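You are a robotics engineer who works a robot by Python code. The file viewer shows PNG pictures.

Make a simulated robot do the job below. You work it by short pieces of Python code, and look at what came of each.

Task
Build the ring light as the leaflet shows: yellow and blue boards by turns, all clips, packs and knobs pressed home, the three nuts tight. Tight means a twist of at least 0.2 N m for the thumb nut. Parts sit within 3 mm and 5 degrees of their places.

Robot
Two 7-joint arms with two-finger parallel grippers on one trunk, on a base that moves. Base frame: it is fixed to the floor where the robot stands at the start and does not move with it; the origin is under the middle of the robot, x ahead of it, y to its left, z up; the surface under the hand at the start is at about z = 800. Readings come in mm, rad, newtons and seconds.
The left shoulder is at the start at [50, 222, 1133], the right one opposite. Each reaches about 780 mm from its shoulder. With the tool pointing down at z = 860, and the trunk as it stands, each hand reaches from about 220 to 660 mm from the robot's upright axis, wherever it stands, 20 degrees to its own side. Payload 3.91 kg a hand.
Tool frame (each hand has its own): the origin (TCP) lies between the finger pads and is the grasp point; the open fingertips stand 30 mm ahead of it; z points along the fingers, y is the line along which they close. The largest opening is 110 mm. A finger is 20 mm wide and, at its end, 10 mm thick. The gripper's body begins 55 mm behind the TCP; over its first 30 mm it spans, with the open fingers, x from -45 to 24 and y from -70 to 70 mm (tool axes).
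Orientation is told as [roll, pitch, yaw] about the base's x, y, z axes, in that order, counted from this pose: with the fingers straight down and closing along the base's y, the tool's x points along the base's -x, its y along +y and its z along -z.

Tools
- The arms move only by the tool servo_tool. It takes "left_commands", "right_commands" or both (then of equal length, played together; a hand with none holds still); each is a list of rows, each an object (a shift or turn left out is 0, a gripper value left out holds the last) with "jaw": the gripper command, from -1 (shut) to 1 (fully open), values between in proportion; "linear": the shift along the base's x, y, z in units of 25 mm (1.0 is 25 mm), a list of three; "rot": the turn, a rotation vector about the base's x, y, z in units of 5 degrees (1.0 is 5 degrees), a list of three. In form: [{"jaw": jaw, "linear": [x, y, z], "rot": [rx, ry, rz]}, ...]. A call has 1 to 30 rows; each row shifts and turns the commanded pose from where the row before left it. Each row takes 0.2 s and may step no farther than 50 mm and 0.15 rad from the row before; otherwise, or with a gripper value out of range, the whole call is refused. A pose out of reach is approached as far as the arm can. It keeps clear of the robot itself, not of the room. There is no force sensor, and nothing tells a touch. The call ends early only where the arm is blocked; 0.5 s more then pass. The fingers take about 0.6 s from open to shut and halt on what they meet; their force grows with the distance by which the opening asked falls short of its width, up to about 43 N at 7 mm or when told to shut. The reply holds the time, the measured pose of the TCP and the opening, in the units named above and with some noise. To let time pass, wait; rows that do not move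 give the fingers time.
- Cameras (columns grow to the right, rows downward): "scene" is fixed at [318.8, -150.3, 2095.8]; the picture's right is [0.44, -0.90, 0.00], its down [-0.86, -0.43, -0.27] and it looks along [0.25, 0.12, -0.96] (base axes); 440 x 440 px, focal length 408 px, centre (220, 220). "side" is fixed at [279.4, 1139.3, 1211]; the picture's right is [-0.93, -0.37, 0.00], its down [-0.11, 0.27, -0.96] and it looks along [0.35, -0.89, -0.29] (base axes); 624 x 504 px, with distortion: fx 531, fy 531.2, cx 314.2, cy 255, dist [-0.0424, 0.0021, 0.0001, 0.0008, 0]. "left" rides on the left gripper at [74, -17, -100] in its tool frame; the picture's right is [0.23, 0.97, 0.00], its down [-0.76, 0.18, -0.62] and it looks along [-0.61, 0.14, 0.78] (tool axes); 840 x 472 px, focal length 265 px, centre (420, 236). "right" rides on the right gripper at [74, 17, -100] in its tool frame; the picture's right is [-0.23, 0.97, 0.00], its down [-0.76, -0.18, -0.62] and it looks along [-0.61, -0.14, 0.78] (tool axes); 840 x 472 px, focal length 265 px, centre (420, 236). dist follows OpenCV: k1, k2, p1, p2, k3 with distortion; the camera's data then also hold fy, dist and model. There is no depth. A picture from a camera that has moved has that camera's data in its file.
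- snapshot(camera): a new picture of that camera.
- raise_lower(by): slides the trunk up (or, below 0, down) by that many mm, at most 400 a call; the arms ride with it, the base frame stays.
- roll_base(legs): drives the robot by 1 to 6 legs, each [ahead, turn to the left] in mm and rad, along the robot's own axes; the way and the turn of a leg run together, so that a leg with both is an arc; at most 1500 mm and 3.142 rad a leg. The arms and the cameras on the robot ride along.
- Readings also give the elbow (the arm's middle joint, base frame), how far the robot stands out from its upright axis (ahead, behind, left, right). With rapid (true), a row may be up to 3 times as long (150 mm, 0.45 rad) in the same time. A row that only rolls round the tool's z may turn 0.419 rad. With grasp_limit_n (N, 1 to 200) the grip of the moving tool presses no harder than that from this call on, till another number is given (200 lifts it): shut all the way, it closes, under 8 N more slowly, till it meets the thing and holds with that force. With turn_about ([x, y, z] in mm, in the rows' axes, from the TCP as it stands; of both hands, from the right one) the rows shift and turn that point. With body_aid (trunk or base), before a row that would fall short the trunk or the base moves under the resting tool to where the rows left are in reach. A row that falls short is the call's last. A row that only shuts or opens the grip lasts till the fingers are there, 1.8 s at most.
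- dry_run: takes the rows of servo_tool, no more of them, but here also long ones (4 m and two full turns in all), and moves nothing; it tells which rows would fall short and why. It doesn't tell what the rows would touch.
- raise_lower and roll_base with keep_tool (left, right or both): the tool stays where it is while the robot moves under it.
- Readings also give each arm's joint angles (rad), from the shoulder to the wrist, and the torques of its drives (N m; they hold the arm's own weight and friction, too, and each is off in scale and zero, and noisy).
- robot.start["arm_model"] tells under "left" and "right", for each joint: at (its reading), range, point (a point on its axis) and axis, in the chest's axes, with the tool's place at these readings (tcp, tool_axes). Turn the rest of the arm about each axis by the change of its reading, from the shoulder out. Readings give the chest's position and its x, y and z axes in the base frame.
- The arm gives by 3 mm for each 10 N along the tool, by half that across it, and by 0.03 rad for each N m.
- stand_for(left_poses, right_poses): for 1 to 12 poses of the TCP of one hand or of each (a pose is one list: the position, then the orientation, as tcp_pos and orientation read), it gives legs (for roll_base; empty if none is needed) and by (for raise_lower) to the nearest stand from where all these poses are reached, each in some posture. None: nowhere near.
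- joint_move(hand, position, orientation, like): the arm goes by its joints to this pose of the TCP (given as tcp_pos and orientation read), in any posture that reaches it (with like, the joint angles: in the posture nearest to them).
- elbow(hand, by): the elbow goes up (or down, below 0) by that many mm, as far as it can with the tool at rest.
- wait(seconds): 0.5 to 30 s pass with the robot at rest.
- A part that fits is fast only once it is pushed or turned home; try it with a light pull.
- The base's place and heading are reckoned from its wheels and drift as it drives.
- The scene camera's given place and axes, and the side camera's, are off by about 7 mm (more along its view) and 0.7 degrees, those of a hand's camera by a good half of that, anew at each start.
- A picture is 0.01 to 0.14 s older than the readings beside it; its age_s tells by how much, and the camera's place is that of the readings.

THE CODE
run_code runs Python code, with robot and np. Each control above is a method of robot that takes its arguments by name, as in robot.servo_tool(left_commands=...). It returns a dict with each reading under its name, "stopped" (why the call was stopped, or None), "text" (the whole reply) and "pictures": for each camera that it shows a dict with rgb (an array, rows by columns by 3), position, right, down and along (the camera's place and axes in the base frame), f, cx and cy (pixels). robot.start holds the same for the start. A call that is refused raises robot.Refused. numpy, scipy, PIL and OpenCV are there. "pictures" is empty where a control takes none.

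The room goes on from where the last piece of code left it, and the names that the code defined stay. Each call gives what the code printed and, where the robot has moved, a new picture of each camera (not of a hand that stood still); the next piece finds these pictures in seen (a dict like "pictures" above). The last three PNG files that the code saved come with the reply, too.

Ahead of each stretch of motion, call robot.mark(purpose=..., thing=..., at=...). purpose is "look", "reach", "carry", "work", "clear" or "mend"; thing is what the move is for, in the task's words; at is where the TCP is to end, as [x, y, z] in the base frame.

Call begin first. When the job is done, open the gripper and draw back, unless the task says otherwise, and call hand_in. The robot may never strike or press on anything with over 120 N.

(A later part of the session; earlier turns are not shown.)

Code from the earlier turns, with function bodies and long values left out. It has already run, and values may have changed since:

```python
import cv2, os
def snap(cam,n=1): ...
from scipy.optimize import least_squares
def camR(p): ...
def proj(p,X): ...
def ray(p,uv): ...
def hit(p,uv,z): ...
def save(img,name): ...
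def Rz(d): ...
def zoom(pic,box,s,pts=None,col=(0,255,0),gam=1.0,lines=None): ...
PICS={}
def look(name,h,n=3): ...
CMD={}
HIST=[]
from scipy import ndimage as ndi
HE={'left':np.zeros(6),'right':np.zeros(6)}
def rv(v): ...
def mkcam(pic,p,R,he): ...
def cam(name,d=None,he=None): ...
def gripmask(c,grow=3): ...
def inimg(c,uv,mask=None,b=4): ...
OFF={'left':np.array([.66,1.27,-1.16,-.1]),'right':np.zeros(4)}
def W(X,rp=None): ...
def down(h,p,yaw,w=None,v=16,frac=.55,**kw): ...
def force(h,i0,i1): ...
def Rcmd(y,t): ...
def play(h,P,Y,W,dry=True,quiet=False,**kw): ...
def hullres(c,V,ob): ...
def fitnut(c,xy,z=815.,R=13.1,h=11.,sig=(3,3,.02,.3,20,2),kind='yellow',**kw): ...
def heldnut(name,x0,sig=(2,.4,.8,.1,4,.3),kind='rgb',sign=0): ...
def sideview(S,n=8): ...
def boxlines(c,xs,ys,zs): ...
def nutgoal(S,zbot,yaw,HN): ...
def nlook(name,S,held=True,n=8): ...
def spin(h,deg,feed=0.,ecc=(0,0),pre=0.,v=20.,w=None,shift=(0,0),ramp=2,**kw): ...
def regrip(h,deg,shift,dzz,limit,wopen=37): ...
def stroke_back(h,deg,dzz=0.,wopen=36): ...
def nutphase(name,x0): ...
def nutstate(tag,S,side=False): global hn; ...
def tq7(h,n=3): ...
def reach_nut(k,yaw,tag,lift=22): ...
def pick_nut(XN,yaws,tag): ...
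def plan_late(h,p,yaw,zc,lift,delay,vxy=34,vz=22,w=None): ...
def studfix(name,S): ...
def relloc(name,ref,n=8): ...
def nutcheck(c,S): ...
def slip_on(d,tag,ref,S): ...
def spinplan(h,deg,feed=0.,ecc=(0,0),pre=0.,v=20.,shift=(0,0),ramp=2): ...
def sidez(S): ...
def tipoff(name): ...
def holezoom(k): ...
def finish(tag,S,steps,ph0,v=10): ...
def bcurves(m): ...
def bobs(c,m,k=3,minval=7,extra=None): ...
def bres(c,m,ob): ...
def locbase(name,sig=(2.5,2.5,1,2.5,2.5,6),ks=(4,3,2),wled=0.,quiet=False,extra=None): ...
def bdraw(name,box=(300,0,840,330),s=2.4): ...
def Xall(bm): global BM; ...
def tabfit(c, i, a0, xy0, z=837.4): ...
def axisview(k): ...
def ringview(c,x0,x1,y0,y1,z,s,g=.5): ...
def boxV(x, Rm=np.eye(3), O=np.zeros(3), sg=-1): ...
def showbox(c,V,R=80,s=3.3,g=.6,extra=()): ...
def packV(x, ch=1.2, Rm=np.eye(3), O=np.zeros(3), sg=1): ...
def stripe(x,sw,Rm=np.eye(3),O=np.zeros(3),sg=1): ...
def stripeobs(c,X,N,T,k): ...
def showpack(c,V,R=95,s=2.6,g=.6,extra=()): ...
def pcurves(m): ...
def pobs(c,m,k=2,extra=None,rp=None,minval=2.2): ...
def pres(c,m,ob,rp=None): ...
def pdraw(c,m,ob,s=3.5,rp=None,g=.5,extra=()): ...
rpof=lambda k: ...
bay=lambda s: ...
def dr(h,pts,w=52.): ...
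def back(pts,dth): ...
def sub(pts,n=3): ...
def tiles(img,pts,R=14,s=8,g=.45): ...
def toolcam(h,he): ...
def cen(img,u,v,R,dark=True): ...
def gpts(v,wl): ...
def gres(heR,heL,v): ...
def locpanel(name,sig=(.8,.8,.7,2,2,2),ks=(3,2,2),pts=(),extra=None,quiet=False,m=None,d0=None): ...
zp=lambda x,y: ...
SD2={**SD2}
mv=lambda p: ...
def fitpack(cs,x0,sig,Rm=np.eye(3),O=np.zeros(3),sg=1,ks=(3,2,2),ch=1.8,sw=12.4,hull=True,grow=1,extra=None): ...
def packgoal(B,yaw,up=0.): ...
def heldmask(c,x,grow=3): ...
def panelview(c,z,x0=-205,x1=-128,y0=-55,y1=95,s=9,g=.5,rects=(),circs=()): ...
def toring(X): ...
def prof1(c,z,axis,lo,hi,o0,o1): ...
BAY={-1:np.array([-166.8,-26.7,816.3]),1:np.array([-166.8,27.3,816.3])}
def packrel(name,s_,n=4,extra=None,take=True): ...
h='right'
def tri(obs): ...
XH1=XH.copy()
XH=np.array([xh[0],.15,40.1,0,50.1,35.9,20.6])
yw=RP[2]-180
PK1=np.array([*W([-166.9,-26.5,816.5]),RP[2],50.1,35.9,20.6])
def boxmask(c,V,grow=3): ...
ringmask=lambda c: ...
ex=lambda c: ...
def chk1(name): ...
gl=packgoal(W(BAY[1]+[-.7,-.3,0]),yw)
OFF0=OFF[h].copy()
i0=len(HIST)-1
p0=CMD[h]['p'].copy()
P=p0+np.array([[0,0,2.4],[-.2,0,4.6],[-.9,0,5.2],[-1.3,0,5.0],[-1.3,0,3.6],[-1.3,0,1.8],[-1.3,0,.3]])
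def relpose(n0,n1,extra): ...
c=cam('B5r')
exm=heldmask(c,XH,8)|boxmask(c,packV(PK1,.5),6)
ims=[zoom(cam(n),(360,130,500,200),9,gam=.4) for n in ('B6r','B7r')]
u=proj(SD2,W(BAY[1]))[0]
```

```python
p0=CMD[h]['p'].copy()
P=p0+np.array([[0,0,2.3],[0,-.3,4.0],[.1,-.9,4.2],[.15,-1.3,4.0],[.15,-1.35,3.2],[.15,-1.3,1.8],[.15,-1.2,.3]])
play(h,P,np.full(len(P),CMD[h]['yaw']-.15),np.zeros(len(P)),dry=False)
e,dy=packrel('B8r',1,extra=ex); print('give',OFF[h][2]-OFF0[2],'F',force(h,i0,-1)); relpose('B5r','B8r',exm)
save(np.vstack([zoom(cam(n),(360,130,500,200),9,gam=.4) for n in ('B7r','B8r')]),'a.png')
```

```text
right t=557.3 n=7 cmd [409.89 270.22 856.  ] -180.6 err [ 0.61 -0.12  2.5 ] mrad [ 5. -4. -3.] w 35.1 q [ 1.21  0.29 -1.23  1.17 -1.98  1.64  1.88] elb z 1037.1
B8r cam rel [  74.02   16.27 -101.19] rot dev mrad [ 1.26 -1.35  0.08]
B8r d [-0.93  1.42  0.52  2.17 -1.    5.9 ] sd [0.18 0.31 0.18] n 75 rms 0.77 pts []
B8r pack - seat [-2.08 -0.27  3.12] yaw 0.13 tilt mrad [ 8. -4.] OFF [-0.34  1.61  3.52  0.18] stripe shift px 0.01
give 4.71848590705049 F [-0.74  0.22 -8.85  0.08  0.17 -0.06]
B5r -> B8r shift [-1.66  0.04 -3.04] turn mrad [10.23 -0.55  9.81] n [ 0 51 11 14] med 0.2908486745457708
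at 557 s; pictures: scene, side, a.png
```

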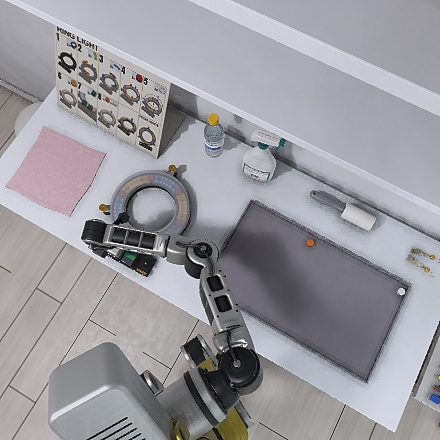

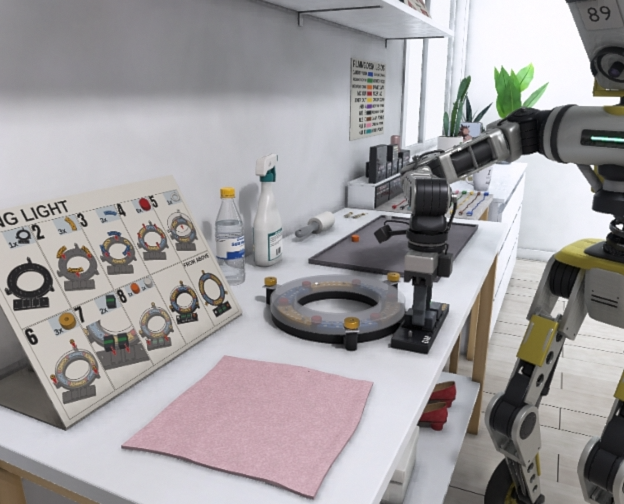

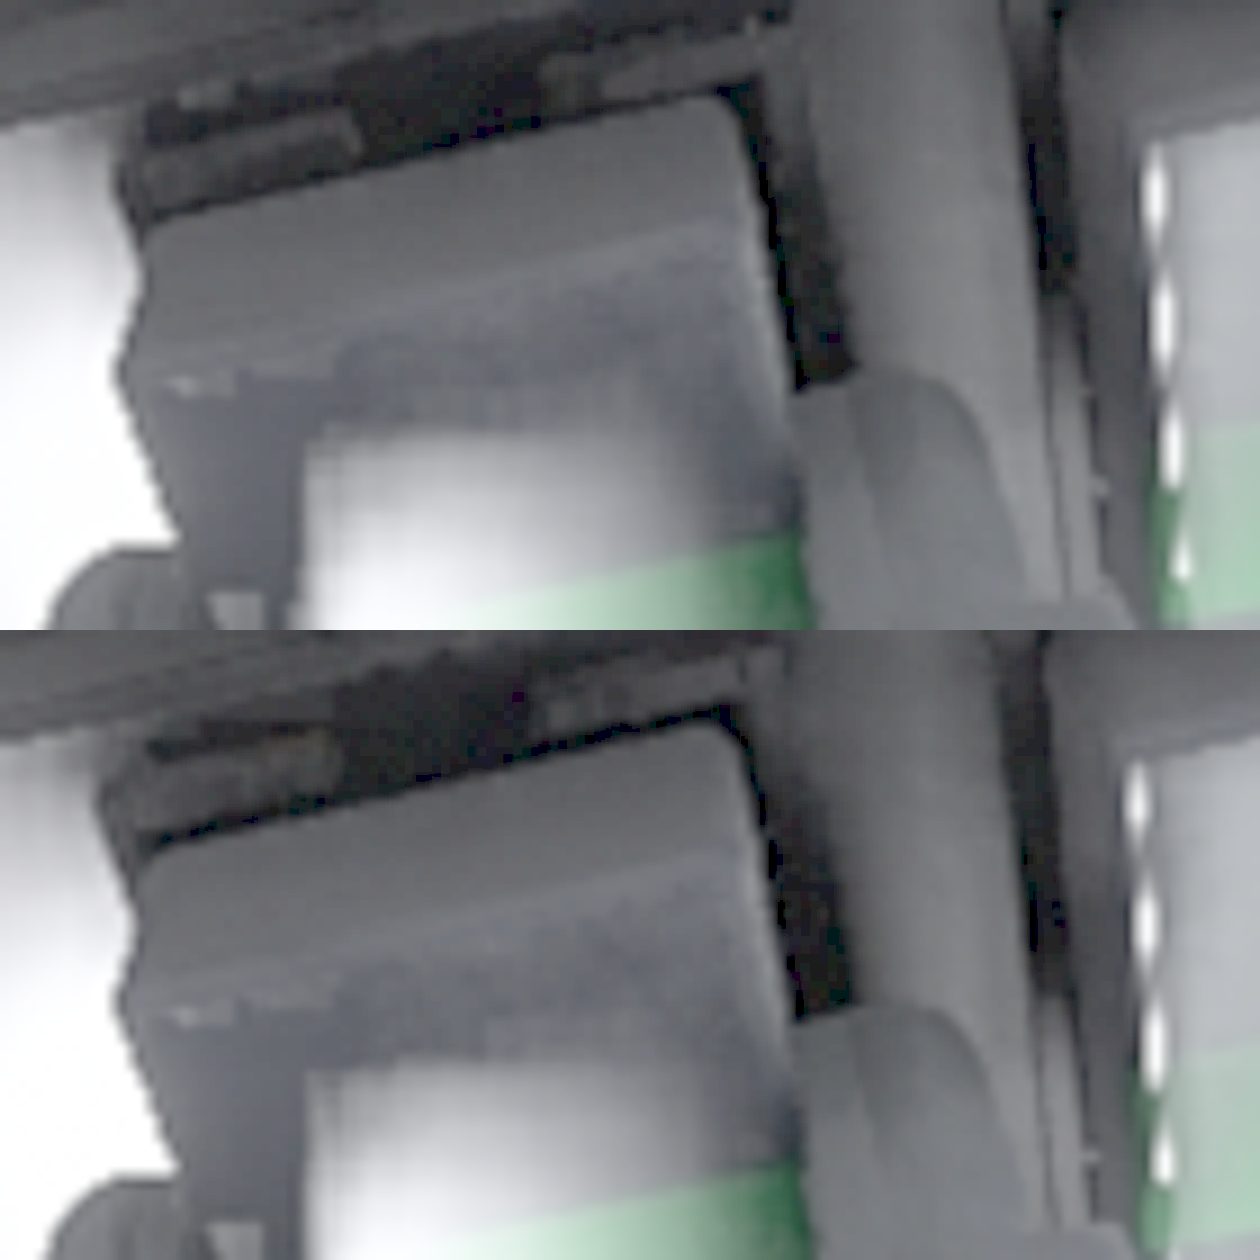

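```python
look('B8r',h,12); e,dy=packrel('B8r',1,extra=ex,take=False)
for n in ('A3r','A4r','A7r','B3r','B4r','B8r'):
    c=cam(n); print(n,end=' '); fitpack([c],XH1 if n[0]=='A' else XH,[5,2,10,1,.01,.01,.01],Rm=c['R'],O=c['tcp'],sg=-1,ks=(2,2))
c=cam('B8r'); print('pack 1 free z',end=' '); x_=fitpack([c],PK1+[-1.5,-.5,0,0,0,0,0],[5,5,10,2,.01,.01,.01],extra=lambda p,N: inimg(c,p,heldmask(c,XH),3))
save(np.hstack([zoom(cam(n),(360,135,480,255),5.4,gam=.5) for n in ('A7r','B8r')]),'a.png')
save(panelview(cam('B8r'),838,x0=-200,x1=-120,y0=-55,y1=55,s=11,g=.6),'b.png')
SD2['rgb']=snap('side',16)['rgb']; u=proj(SD2,W(BAY[1]))[0]
def boxl(x):
    R=Rz(x[3]); q=lambda a,b,z: x[:3]+R@np.array([a*x[4]/2,b*x[5]/2,z]); return [proj(SD2,np.array([q(1,1,x[6]),q(-1,1,x[6]),q(-1,-1,x[6]),q(1,-1,x[6]),q(1,1,x[6])])),proj(SD2,np.array([q(1,1,0),q(-1,1,0),q(-1,-1,0)]))]
L=boxl(PK1)+boxl(np.r_[W([-167,27.3,816.5]),PK1[3:]])
save(zoom(SD2,(u[0]-28,u[1]-32,u[0]+32,u[1]+15),18,gam=.45,lines=L),'c.png')
```

```text
B8r cam rel [  74.02   16.27 -101.19] rot dev mrad [ 1.26 -1.35  0.08]
B8r d [-0.89  1.41  0.51  2.25 -1.2   6.28] sd [0.18 0.31 0.18] n 75 rms 0.78 pts []
B8r pack - seat [-2.03 -0.27  3.12] yaw 0.15 tilt mrad [ 8. -5.] OFF [-0.3   1.6   3.51  0.2 ] stripe shift px 0.07
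A3r pack [ 0.29  0.17 36.77  0.01 50.1  35.9  20.6 ] sd [0.1  0.09 0.17 0.16 0.01 0.01 0.01] n [138] [27]
A4r pack [ 0.27  0.6  36.72  0.19 50.1  35.9  20.6 ] sd [0.23 0.14 0.35 0.18 0.01 0.01 0.01] n [76] [27]
A7r pack [ 1.19  1.06 35.44  0.25 50.1  35.9  20.6 ] sd [0.14 0.07 0.22 0.16 0.01 0.01 0.01] n [121] [27]
B3r pack [ 0.73 -0.45 39.89 -0.3  50.1  35.9  20.6 ] sd [0.18 0.11 0.3  0.2  0.01 0.01 0.01] n [102] [26]
B4r pack [ 0.71 -0.31 39.57 -0.96 50.1  35.9  20.6 ] sd [0.24 0.1  0.36 0.21 0.01 0.01 0.01] n [98] [21]
B8r pack [ 0.73 -0.36 39.6  -0.92 50.1  35.9  20.6 ] sd [0.24 0.1  0.36 0.23 0.01 0.01 0.01] n [99] [23]
pack 1 free z pack [411.01 218.39 817.6   -0.7   50.1   35.9   20.6 ] sd [0.16 0.11 0.26 0.19 0.01 0.01 0.01] n [134] [28]
at 557 s; pictures: a.png, b.png, c.png
```

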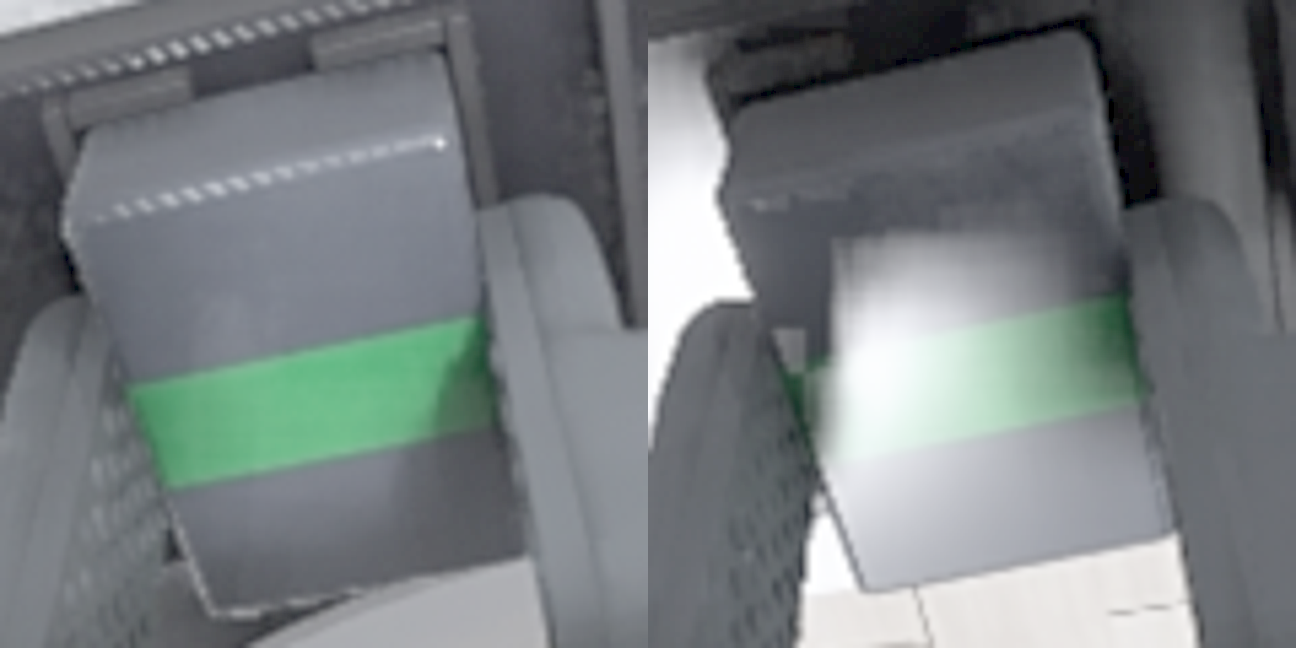

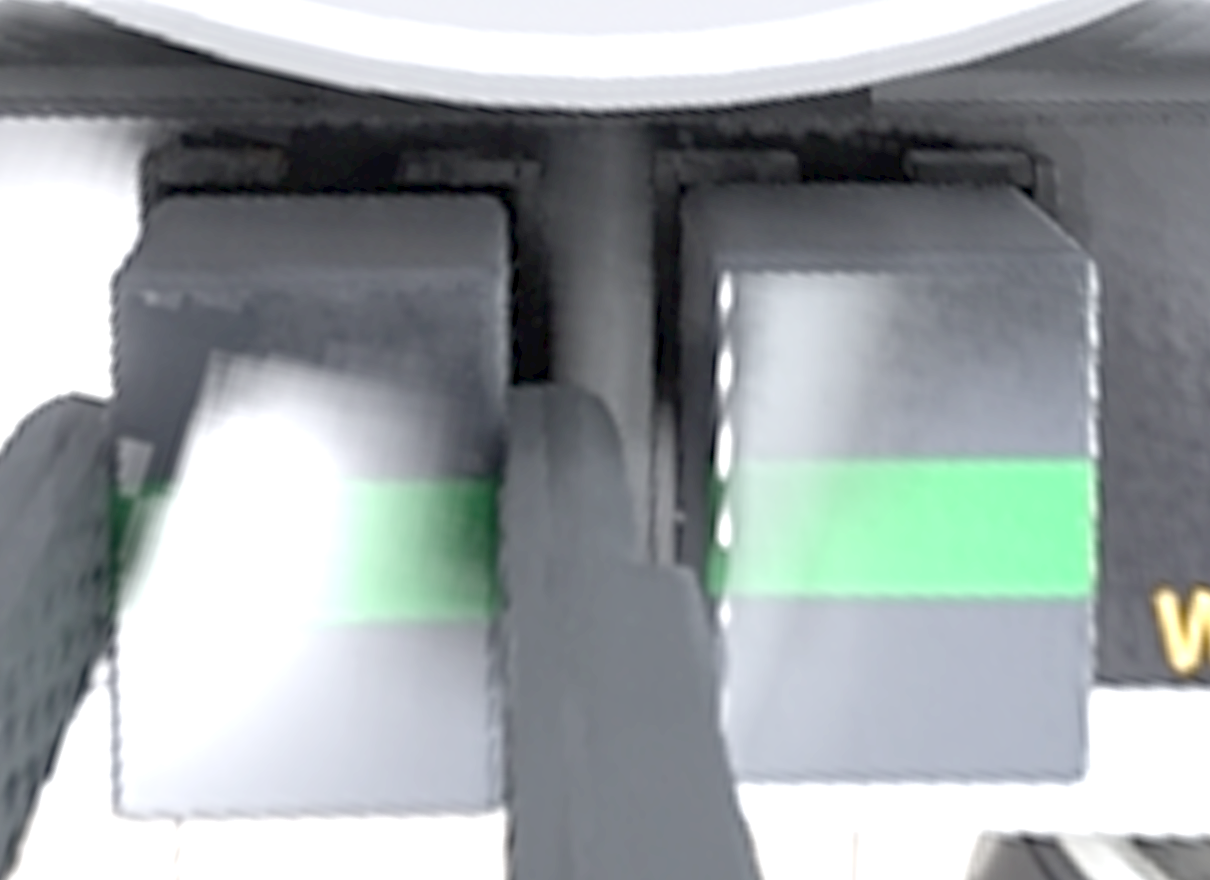

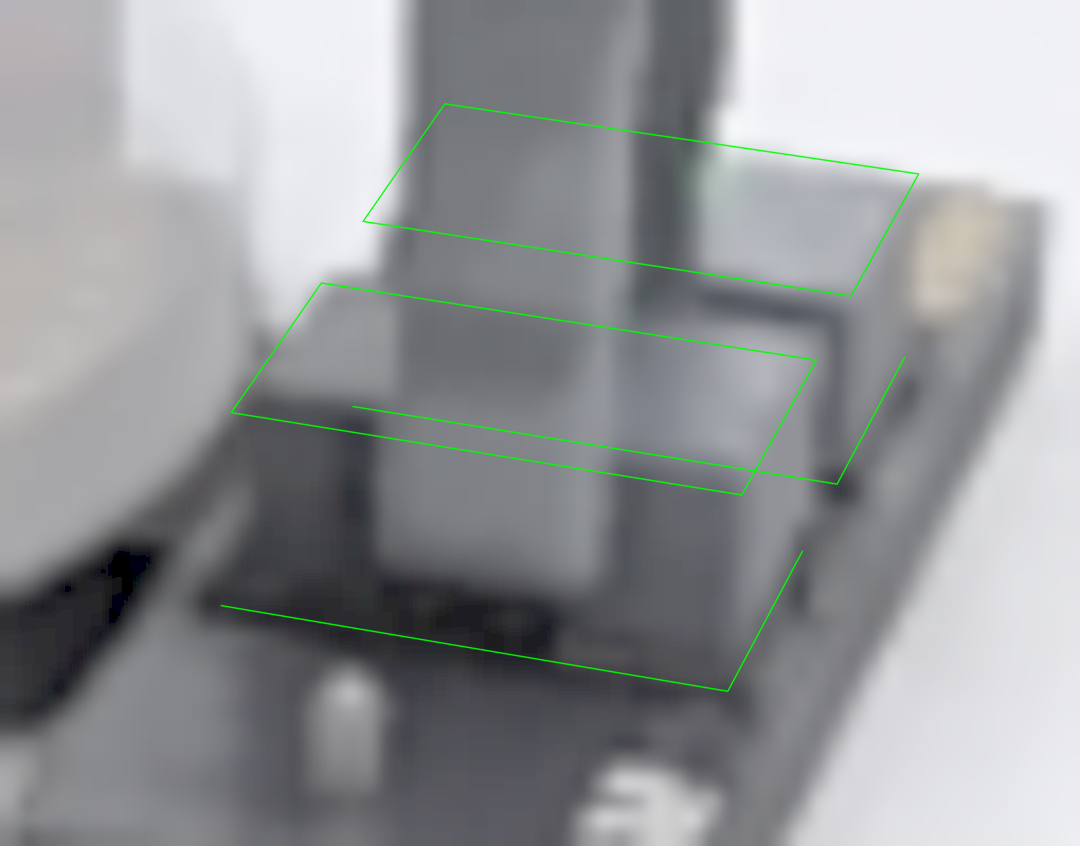

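```python
p0=CMD[h]['p'].copy()
P=p0+np.array([[.4,0,.3],[.8,0,.5],[1.15,0,.5],[1.45,0,.3]])
play(h,P,np.full(len(P),CMD[h]['yaw']),np.zeros(len(P)),dry=False)
e,dy=packrel('B9r',1,extra=ex); print('give',OFF[h][2]-OFF0[2],'F',force(h,i0,-1)); relpose('B8r','B9r',exm)
save(np.vstack([zoom(cam(n),(360,130,500,200),9,gam=.4) for n in ('B8r','B9r')]),'a.png')
```

```text
right t=558.2 n=4 cmd [411.34 270.22 856.3 ] -180.6 err [-0.74 -0.12  2.2 ] mrad [ 9. -2. -4.] w 35.1 q [ 1.21  0.3  -1.23  1.18 -1.98  1.64  1.88] elb z 1035.1
B9r cam rel [  73.74   16.08 -102.1 ] rot dev mrad [-0.4   0.31 -0.52]
B9r d [-1.09  1.5   0.16  1.99 -0.53  1.64] sd [0.17 0.3  0.17] n 74 rms 0.71 pts []
B9r pack - seat [-2.29 -0.04  3.1 ] yaw -0.15 tilt mrad [11. -3.] OFF [-1.93  1.73  3.19 -0.1 ] stripe shift px 0.08
give 4.393086004864654 F [ 1.26 -0.25 -8.17 -0.01  0.14 -0.02]
B8r -> B9r shift [-0.02  0.32 -0.23] turn mrad [-0.88  1.44 -6.53] n [ 0 55 14 18] med 0.2434548961577434
at 558 s; pictures: scene, side, a.png
```

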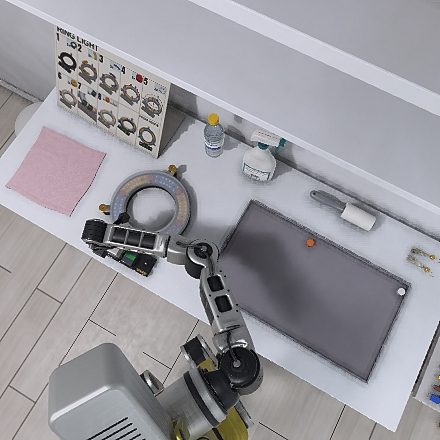

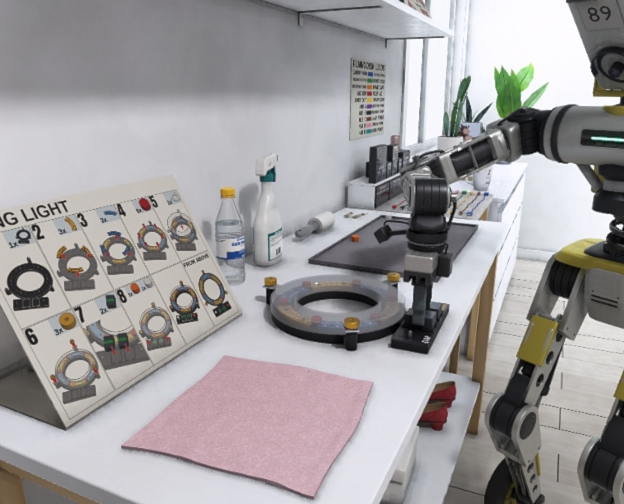

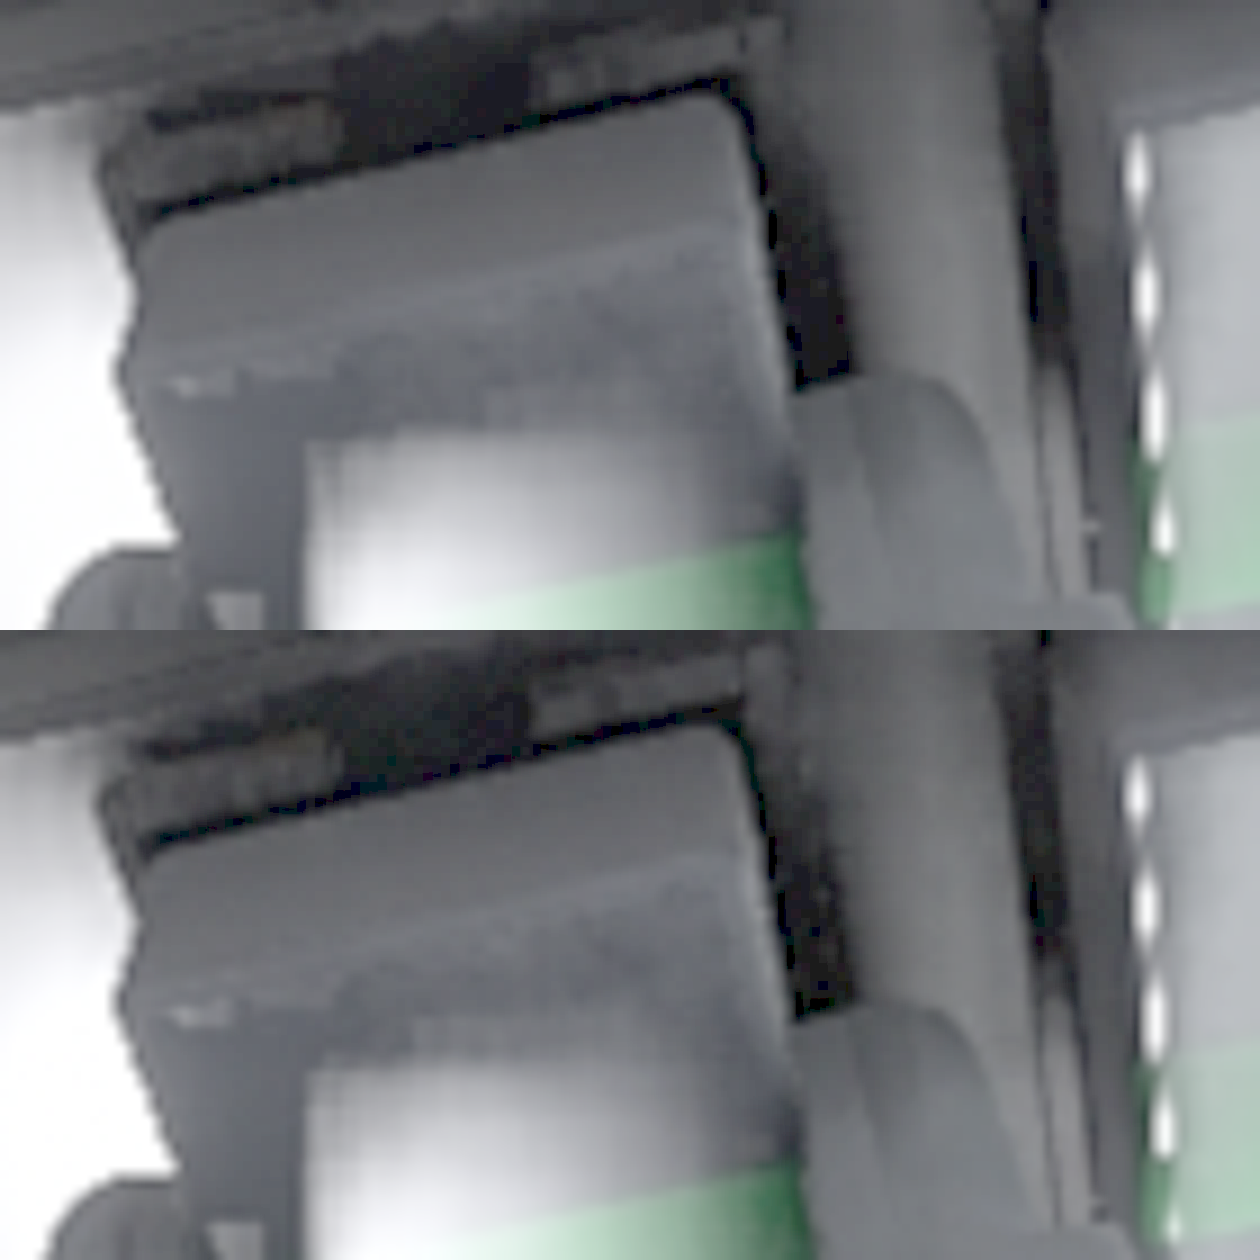

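```python
look('B9r',h,12); packrel('B9r',1,extra=ex,take=False)
def scenepts(c,uv):
    D=np.stack([(uv[:,0]-c['cx'])/c['f'],(uv[:,1]-c['cy'])/c['f'],np.ones(len(uv))],1)@camR(c).T; o=c['position']
    at=lambda z: o+D*((z-o[2])/np.minimum(D[:,2],-1e-3))[:,None]
    X=at(800.3); kind=np.zeros(len(uv),int); far=(toring(X)[:,0]<-238)|(D[:,2]>-.15)
    F=at(0.); d=np.linalg.norm(F-o,axis=1); F=o+(F-o)*np.minimum(1,2500/d)[:,None]; X[far]=F[far]; kind[far]=3
    for z,test,k in ((816.3,lambda q:(q[:,0]>-200)&(q[:,0]<-133)&(np.abs(q[:,1])<102),1),(838,lambda q:(np.abs(q[:,0]+167.5)<28)&(np.abs(q[:,1]+27)<21),4),(830,lambda q:np.hypot(q[:,0],q[:,1])<134,2)):
        Q=at(z); t_=test(toring(Q))&(D[:,2]<-.15); X[t_]=Q[t_]; kind[t_]=k
    return X,kind
def dense(n0,n1,excl,d0=None):
    c0=cam(n0); G=lambda im: ndi.gaussian_filter((255*(im.astype(np.float32).mean(2)/255)**.6),.9)-ndi.gaussian_filter((255*(im.astype(np.float32).mean(2)/255)**.6),4)
    g0=G(c0['rgb']); g1=G(PICS[n1]['rgb']); gm=np.hypot(*np.gradient(g0)); ok=(gm>1.6)&~excl; ok[:6]=ok[-6:]=False; ok[:,:6]=ok[:,-6:]=False
    v,u=np.nonzero(ok); uv=np.stack([u,v],1)+.5; X,kind=scenepts(c0,uv); keep_=~((kind==3)&(uv[:,0]>520)&((uv[:,0]<600)|(uv[:,0]>685)|(uv[:,1]>255)))
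    X,v,u,kind=X[keep_],v[keep_],u[keep_],kind[keep_]; wgt=1/np.sqrt(1+(gm[v,u]/6)**2)
    mk=lambda d: mkcam(PICS[n1],c0['tcp']+d[:3],rv(d[3:])@c0['R'],HE[c0['hand']]); co=ndi.spline_filter(g1,3)
    def f(d):
        q=proj(mk(d),X)-.5; return wgt*(ndi.map_coordinates(co,[q[:,1],q[:,0]],prefilter=False,mode='nearest')-g0[v,u])
    s=least_squares(f,np.zeros(6) if d0 is None else d0,loss='cauchy',f_scale=.6,diff_step=None,x_scale=[1,1,1,5,5,5]); d=s.x
    print(n0,n1,'shift',d[:3],'mrad',d[3:],'n',np.bincount(kind),'med %.2f'%np.median(np.abs(s.fun))); return d
c=cam('B8r'); excl=gripmask(c,9)|heldmask(c,XH,9); excl[150:225,305:385]=True
d89=dense('B8r','B9r',excl)
for sx in (1,-1):
    for sy in (1,-1):
        r_=np.array([25*sx,18*sy,-40.]); print('corner',sx,sy,d89[:3]+np.cross(d89[3:]/1000,r_))
for n,d0 in (('B7r',[.7,1.2,0,-6,-1,-1]),('B6r',[1.8,.6,0,-6,-1,-1]),('B5r',[1.6,0,3,-10,0,-9])):
    d=dense('B8r',n,excl,np.array(d0,float)); print('   corners z',[round((d[:3]+np.cross(d[3:]/1000,[25*sx,18*sy,-40.]))[2],2) for sx in (1,-1) for sy in (1,-1)],'bottom centre',d[:3]+np.cross(d[3:]/1000,[0,0,-40.]))
```

```text
B9r cam rel [  73.74   16.08 -102.1 ] rot dev mrad [-0.4   0.31 -0.52]
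B9r d [-1.15  1.46  0.17  2.27 -0.5   3.24] sd [0.18 0.3  0.17] n 75 rms 0.71 pts []
B9r pack - seat [-2.34 -0.07  3.11] yaw -0.06 tilt mrad [11. -3.] OFF [-1.99  1.68  3.21 -0.01] stripe shift px 0.08
B8r B9r shift [ 0.06  0.07 -0.02] mrad [ 3.4   4.75 -6.97] n [25670  9031  9660  5091  3178] med 0.59
corner 1 1 [-0.    0.03 -0.08]
corner 1 -1 [-0.25  0.03 -0.2 ]
corner -1 1 [-0.    0.38  0.16]
corner -1 -1 [-0.25  0.38  0.04]
B8r B7r shift [0.89 1.01 0.18] mrad [-3.77  1.64 -2.  ] n [25670  9031  9660  5091  3178] med 0.65
   corners z [np.float64(0.08), np.float64(0.21), np.float64(0.16), np.float64(0.29)] bottom centre [0.82 0.86 0.18]
B8r B6r shift [1.94 0.43 0.17] mrad [-3.42  1.46 -1.98] n [25670  9031  9660  5091  3178] med 0.82
   corners z [np.float64(0.08), np.float64(0.2), np.float64(0.15), np.float64(0.27)] bottom centre [1.89 0.3  0.17]
B8r B5r shift [ 1.82 -0.22  3.17] mrad [ -7.5    3.68 -10.49] n [25670  9031  9660  5091  3178] med 0.78
   corners z [np.float64(2.94), np.float64(3.21), np.float64(3.13), np.float64(3.4)] bottom centre [ 1.67 -0.52  3.17]
at 558 s; pictures: none, as the robot has not moved
```

```python
look('B9r',h,30); packrel('B9r',1,extra=ex,take=False)
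def plot(curves,w=1300,hh=260,lo=None,hi=None):
    im=np.full((hh,w,3),255,np.uint8); x0=min(c_[0][0] for c_ in curves); x1=max(c_[0][-1] for c_ in curves); lo=min(c_[1].min() for c_ in curves) if lo is None else lo; hi=max(c_[1].max() for c_ in curves) if hi is None else hi
    for x in np.arange(np.ceil(x0),x1):
        u=int((x-x0)/(x1-x0)*w); cv2.line(im,(u,0),(u,hh),(200,200,200) if x%5 else (120,120,120),1)
        if x%2==0: cv2.putText(im,'%d'%x,(u+2,12),0,.4,(0,0,0),1)
    for (x,y),col in zip(curves,[(255,0,0),(0,140,0),(0,0,255),(200,0,200),(0,160,160)]):
        cv2.polylines(im,[np.stack([(x-x0)/(x1-x0)*w,hh-5-(np.clip(y,lo,hi)-lo)/(hi-lo)*(hh-22)],1).astype(np.int32)],False,col,1,cv2.LINE_AA)
    return im
cB=cam('B9r'); cA7=cam('A7r')
v1=panelview(cB,819.3,x0=-152,x1=-135,y0=-14,y1=52,s=20,g=.55); v2=panelview(cA7,819.3,x0=-198,x1=-181,y0=-50,y1=16,s=20,g=.8); v3=panelview(cA7,819.3,x0=-198,x1=-181,y0=-14,y1=52,s=20,g=.8); v4=panelview(cA7,819.3,x0=-152,x1=-135,y0=-14,y1=52,s=20,g=.8)
for v,y1_ in ((v1,52),(v2,16),(v3,52),(v4,52)):
    for y in range(y1_-2,y1_-66,-2): cv2.line(v,((y1_-y)*20,0),((y1_-y)*20,8),(0,255,255),1); cv2.putText(v,'%d'%y,((y1_-y)*20-8,20),0,.35,(0,255,255),1)
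save(np.vstack([v1,v4,v3,v2]),'a.png')
save(np.vstack([plot([prof1(cB,819.3,1,-14,16,-148,-145),prof1(cB,819.3,1,-14,16,-141,-139.8),prof1(cA7,819.3,1,-14,16,-189.5,-187)],hi=90),plot([prof1(cB,819.3,1,30,56,-144.6,-143.8),prof1(cB,819.3,1,30,56,-142.4,-141.8),prof1(cA7,819.3,1,30,56,-189.5,-187),prof1(cA7,819.3,1,30,56,-148,-145)],hi=90),plot([prof1(cB,819.3,0,-150,-134,36,42),prof1(cB,819.3,0,-150,-134,13,19),prof1(cB,819.3,0,-150,-134,-40,-35),prof1(cA7,819.3,0,-150,-134,36,42)],hi=90)]),'b.png')
```

```text
B9r cam rel [  73.74   16.08 -102.1 ] rot dev mrad [-0.4   0.31 -0.52]
B9r d [-1.16  1.46  0.17  2.29 -0.43  3.05] sd [0.17 0.31 0.17] n 73 rms 0.68 pts []
B9r pack - seat [-2.36 -0.07  3.11] yaw -0.07 tilt mrad [11. -3.] OFF [-2.    1.69  3.21 -0.02] stripe shift px 0.09
at 558 s; pictures: a.png, b.png
```

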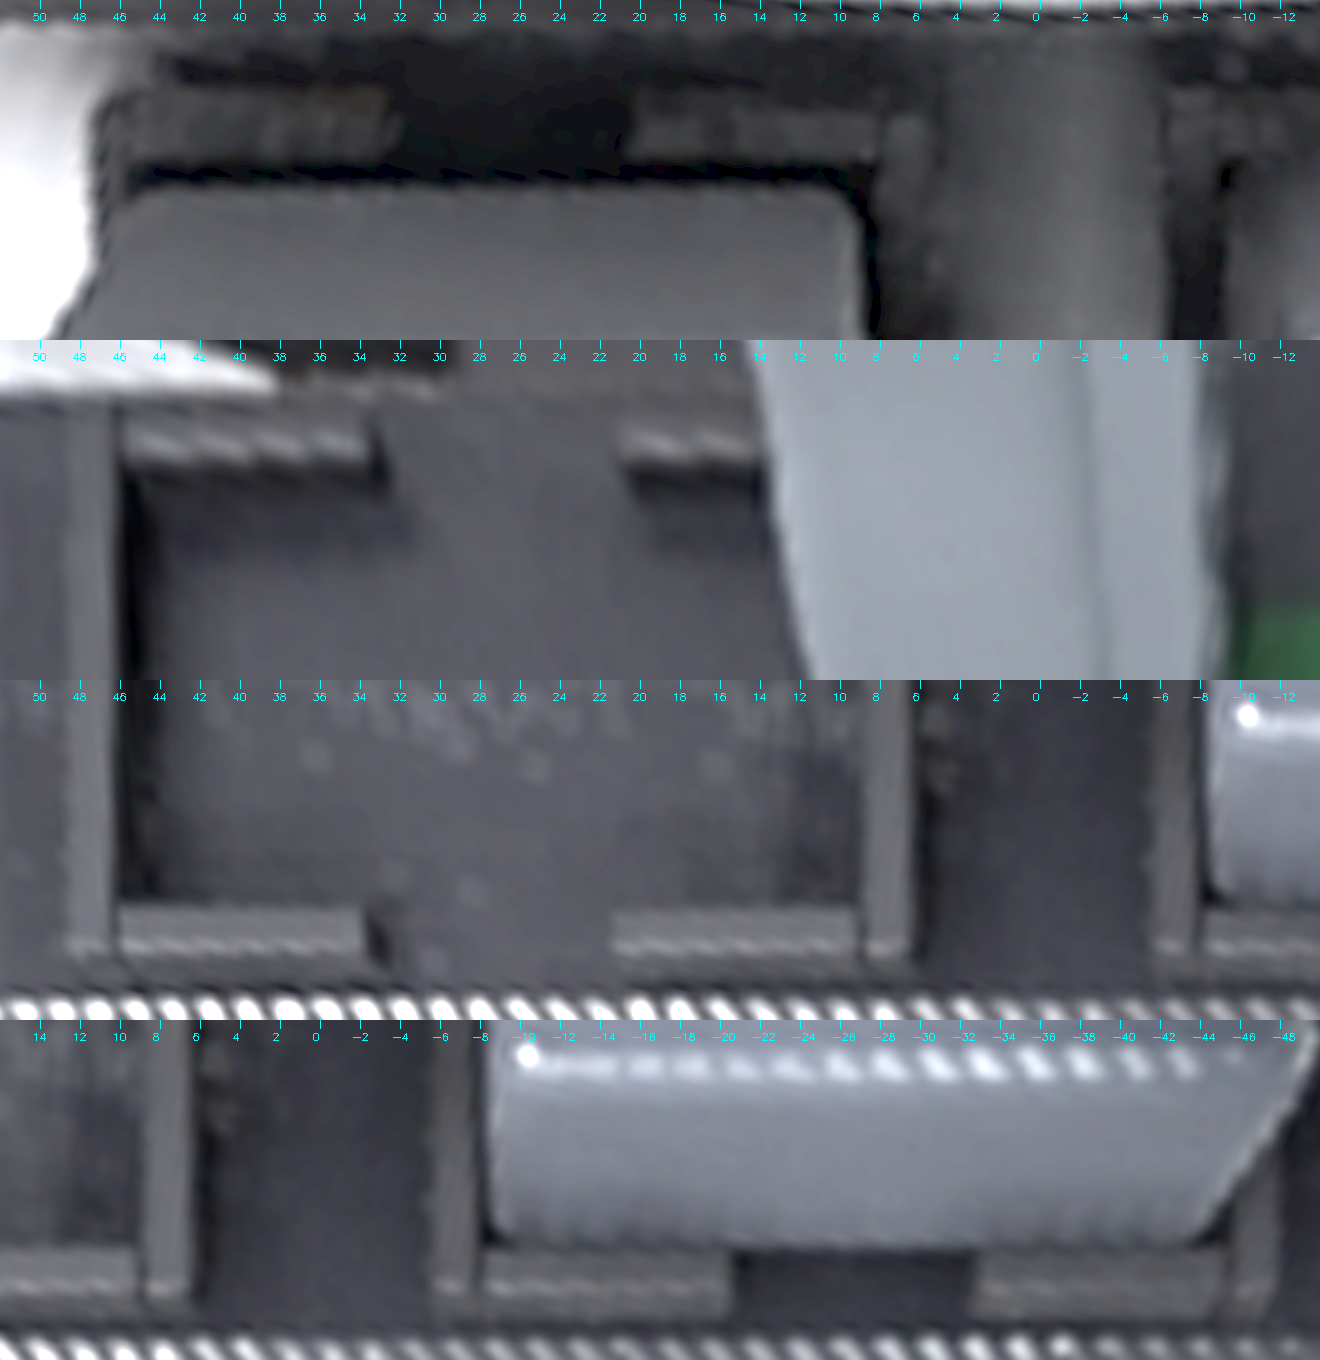

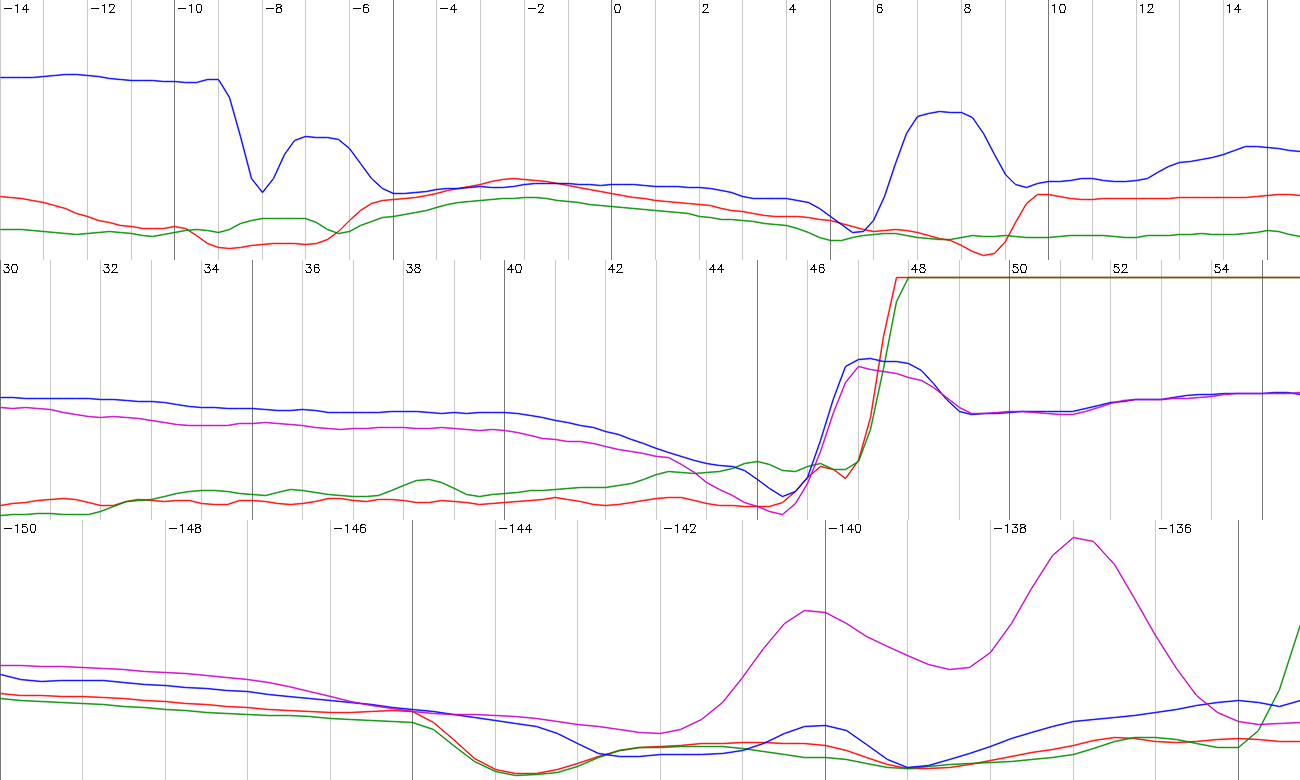

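```python
def localshift(n0,n1,spots):
    c0=cam(n0); out=[]
    G=lambda im: ndi.gaussian_filter((255*(im.astype(np.float32).mean(2)/255)**.6),.8)-ndi.gaussian_filter((255*(im.astype(np.float32).mean(2)/255)**.6),4)
    g0=G(c0['rgb']); g1=G(PICS[n1]['rgb']); co=ndi.spline_filter(g1,3); bad=gripmask(c0,3)|heldmask(c0,XH,4)
    for nm,(x,y,z),R in spots:
        xs,ys=np.meshgrid(np.arange(-R[0],R[0],.4),np.arange(-R[1],R[1],.4)); Q=np.stack([x+xs.ravel(),y+ys.ravel(),0*xs.ravel()+z],1); q=proj(c0,W(Q)); ok=inimg(c0,q,bad,3); Q=Q[ok]; q=q[ok]-.5
        a=ndi.map_coordinates(g0,[q[:,1],q[:,0]],order=3)
        def f(d):
            q=proj(c0,W(Q-[d[0],d[1],0]))-.5; return ndi.map_coordinates(co,[q[:,1],q[:,0]],prefilter=False)*d[2]-a
        s=least_squares(f,[0,0,1.],loss='soft_l1'); print('  %-12s'%nm,(x,y),'hand moved',s.x[:2],'res %.2f'%np.sqrt(np.mean(s.fun**2)))
spots=[('WARM',(-189,-78,816.3),(6,19)),('corner -x-y',(-197,-98,816),(5,5)),('corner +x-y',(-135,-98,816),(5,5)),('D',(-190,90,816.3),(7,6)),('corner +x+y',(-135,98,816),(5,5)),('shaft W',(-162,-78,824),(5,5)),('shaft D',(-163,78,824),(5,5)),('pack1 far',(-193,-44,837),(5,5)),('pack1 near',(-144,-44,837),(5,5)),('rail corner',(-140,47,819),(3,3)),('led',(-112,0,824),(8,25))]
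localshift('B8r','B9r',spots)
for k in range(-6,0): print(HIST[k]['cmd'],HIST[k]['tq'],HIST[k]['q'])
```

```text
WARM         (-189, -78) hand moved [-0.66  0.51] res 3.18
  corner -x-y  (-197, -98) hand moved [-0.81  0.62] res 2.95
  corner +x-y  (-135, -98) hand moved [-0.8   0.45] res 2.02
  D            (-190, 90) hand moved [0.11 0.52] res 0.79
  corner +x+y  (-135, 98) hand moved [0.28 0.08] res 1.66
  shaft W      (-162, -78) hand moved [-0.64  0.38] res 2.14
  shaft D      (-163, 78) hand moved [0.12 0.24] res 4.05
  pack1 far    (-193, -44) hand moved [-0.57  0.48] res 5.19
  pack1 near   (-144, -44) hand moved [-0.35  0.14] res 2.80
  rail corner  (-140, 47) hand moved [ 0.33 -0.01] res 3.51
  led          (-112, 0) hand moved [-0.24 -0.18] res 0.30
[410.08 269.5  865.54] [20.91, -0.42, 3.65, 2.14, -0.23, 0.28, 0.18] [1.218, 0.297, -1.225, 1.178, -1.976, 1.655, 1.887]
[411.02 271.06 863.23] [21.04, -1.2, 3.51, 1.83, -0.27, 0.17, 0.13] [1.218, 0.293, -1.225, 1.164, -1.977, 1.649, 1.878]
[411.04 271.42 855.4 ] [13.99, -1.44, 1.66, 0.32, -0.35, -0.55, 0.12] [1.215, 0.291, -1.229, 1.161, -1.981, 1.641, 1.869]
[409.74 271.42 855.7 ] [14.34, -1.6, 1.84, 0.63, -0.21, -0.35, 0.1] [1.215, 0.29, -1.23, 1.161, -1.981, 1.641, 1.871]
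[409.89 270.22 856.  ] [14.87, -0.44, 2.3, 1.16, -0.01, -0.04, 0.18] [1.213, 0.293, -1.23, 1.173, -1.983, 1.639, 1.88]
[411.34 270.22 856.3 ] [15.98, -0.21, 2.09, 0.3, -0.34, 0.28, 0.14] [1.211, 0.297, -1.227, 1.176, -1.981, 1.635, 1.881]
at 558 s; pictures: none, as the robot has not moved
```

```python
p0=CMD[h]['p'].copy()
P=p0+np.array([[-.3,-.1,1.8],[-.6,-.5,3.1],[-.7,-1.0,3.3],[-.7,-1.4,3.2],[-.7,-1.4,2.2],[-.7,-1.3,.8],[-.7,-1.1,-.4]])
play(h,P,np.full(len(P),CMD[h]['yaw']),np.zeros(len(P)),dry=False)
e,dy=packrel('Bar',1,extra=ex); print('give',OFF[h][2]-OFF0[2],'F',force(h,i0,-1))
save(np.vstack([zoom(cam(n),(360,130,500,200),9,gam=.4) for n in ('B9r','Bar')]),'a.png')
```

```text
right t=559.8 n=7 cmd [410.64 269.12 855.9 ] -180.6 err [ 1.56 -0.42  1.6 ] mrad [ 5.  3. -7.] w 35.1 q [ 1.21  0.3  -1.23  1.18 -1.98  1.63  1.88] elb z 1034.5
Bar cam rel [ 74.29  16.27 -99.81] rot dev mrad [ 1.44 -0.27 -2.53]
Bar d [-1.86  1.69 -0.45  2.53 -0.73  2.51] sd [0.19 0.31 0.17] n 65 rms 0.65 pts []
Bar pack - seat [-1.45 -1.4   0.58] yaw -0.22 tilt mrad [8. 2.] OFF [-0.2   1.56  1.08 -0.17] stripe shift px 0.02
give 2.2775240117270643 F [ 1.22 -2.36 -4.69 -0.01  0.07  0.01]
at 560 s; pictures: scene, side, a.png
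```

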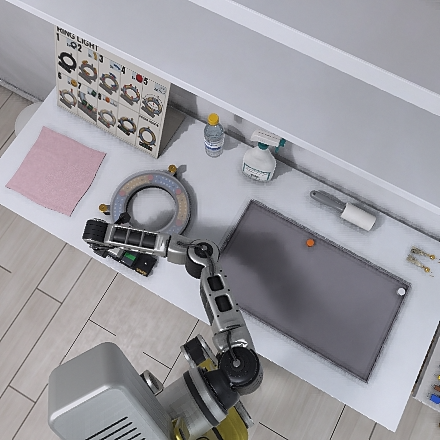

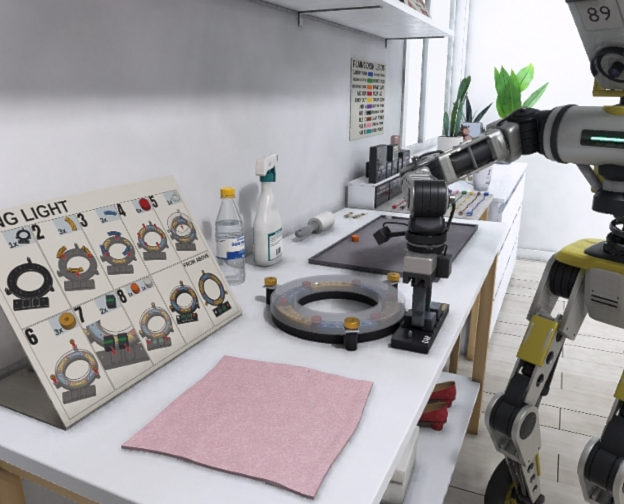

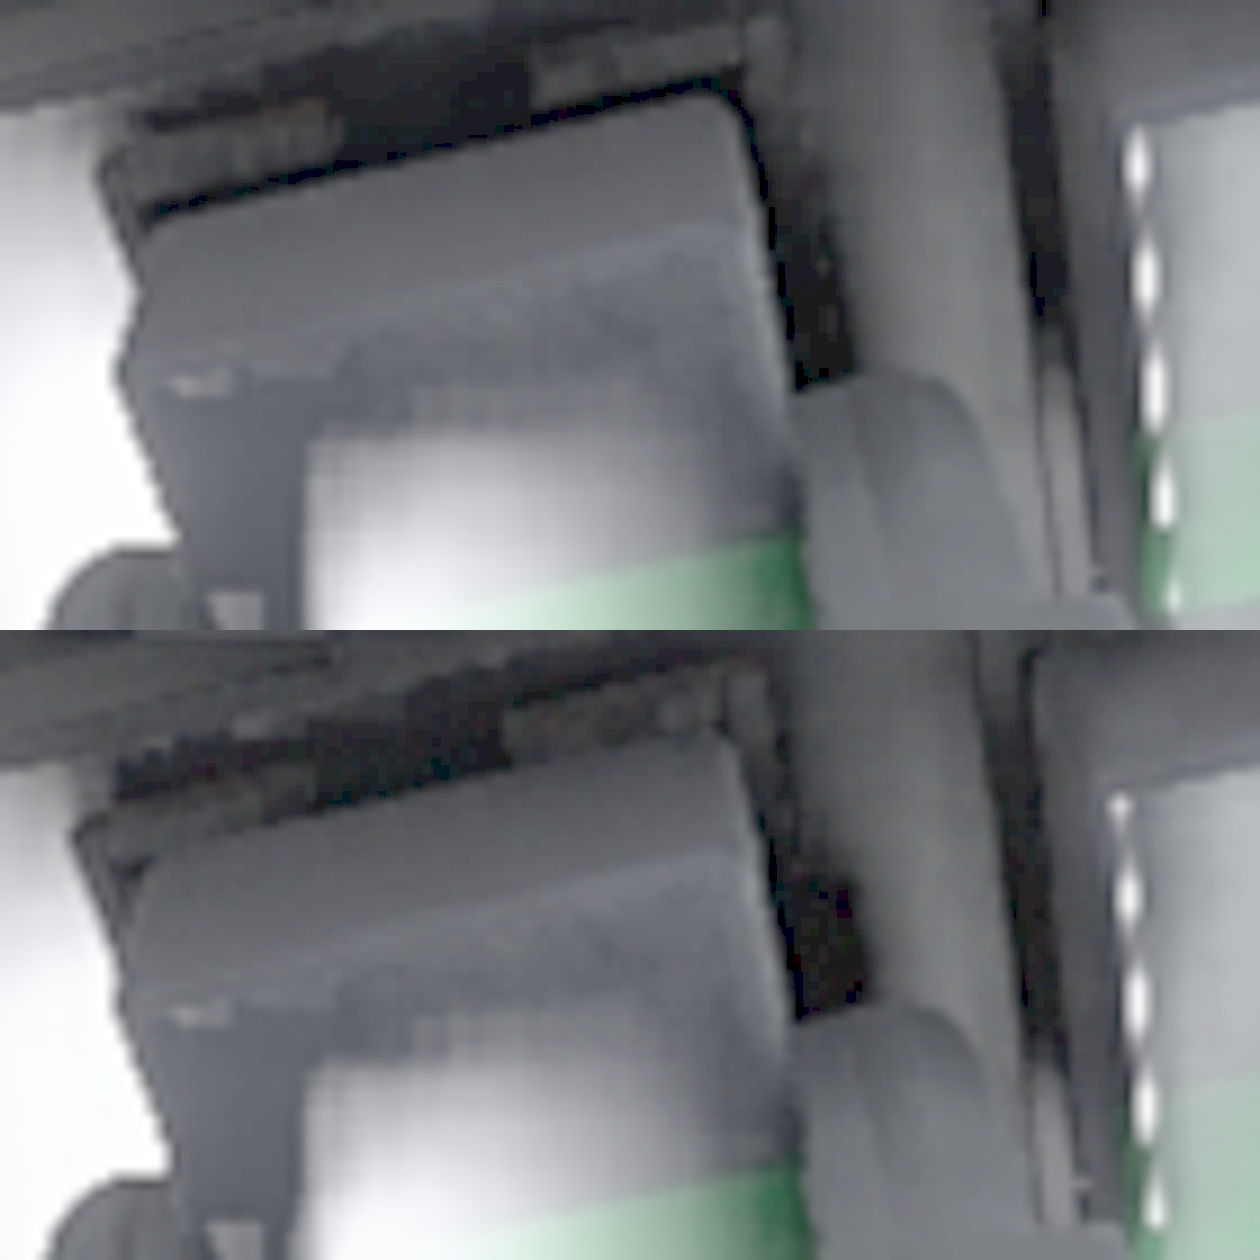

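```python
robot.mark(purpose='work',thing='battery pack',at=[float(v) for v in cam('Bar')['tcp']])
p0=CMD[h]['p'].copy(); P=p0+np.array([[0,.4,-1.5],[-.1,.7,-3.7],[-.1,.7,-5.6],[-.1,.7,-6.4],[-.1,.7,-6.4]])
play(h,P,np.full(len(P),CMD[h]['yaw']),np.zeros(len(P)),dry=False)
e,dy=packrel('Bbr',1,extra=ex); print('give',OFF[h][2]-OFF0[2],'F',force(h,i0,-1))
save(np.vstack([zoom(cam(n),(340,110,580,250),5,gam=.5) for n in ('Bbr',)]),'a.png')
```

```text
right t=560.9 n=5 cmd [410.54 269.82 849.5 ] -180.6 err [1.26 0.38 6.6 ] mrad [ 3.  2. -7.] w 35.1 q [ 1.21  0.29 -1.23  1.16 -1.98  1.63  1.88] elb z 1034.7
Bbr cam rel [  72.49   16.69 -101.9 ] rot dev mrad [ 0.53  0.8  -2.8 ]
Bbr d [-1.19  1.11 -0.9   2.68 -1.26  3.46] sd [0.19 0.31 0.17] n 65 rms 0.60 pts []
Bbr pack - seat [-1.8  -0.76 -0.45] yaw -0.15 tilt mrad [6. 0.] OFF [-0.53  1.59  6.45 -0.11] stripe shift px 0.16
give 7.647125642572132 F [  2.28   0.81 -13.56   0.03   0.15  -0.03]
at 561 s; pictures: scene, side, a.png
```

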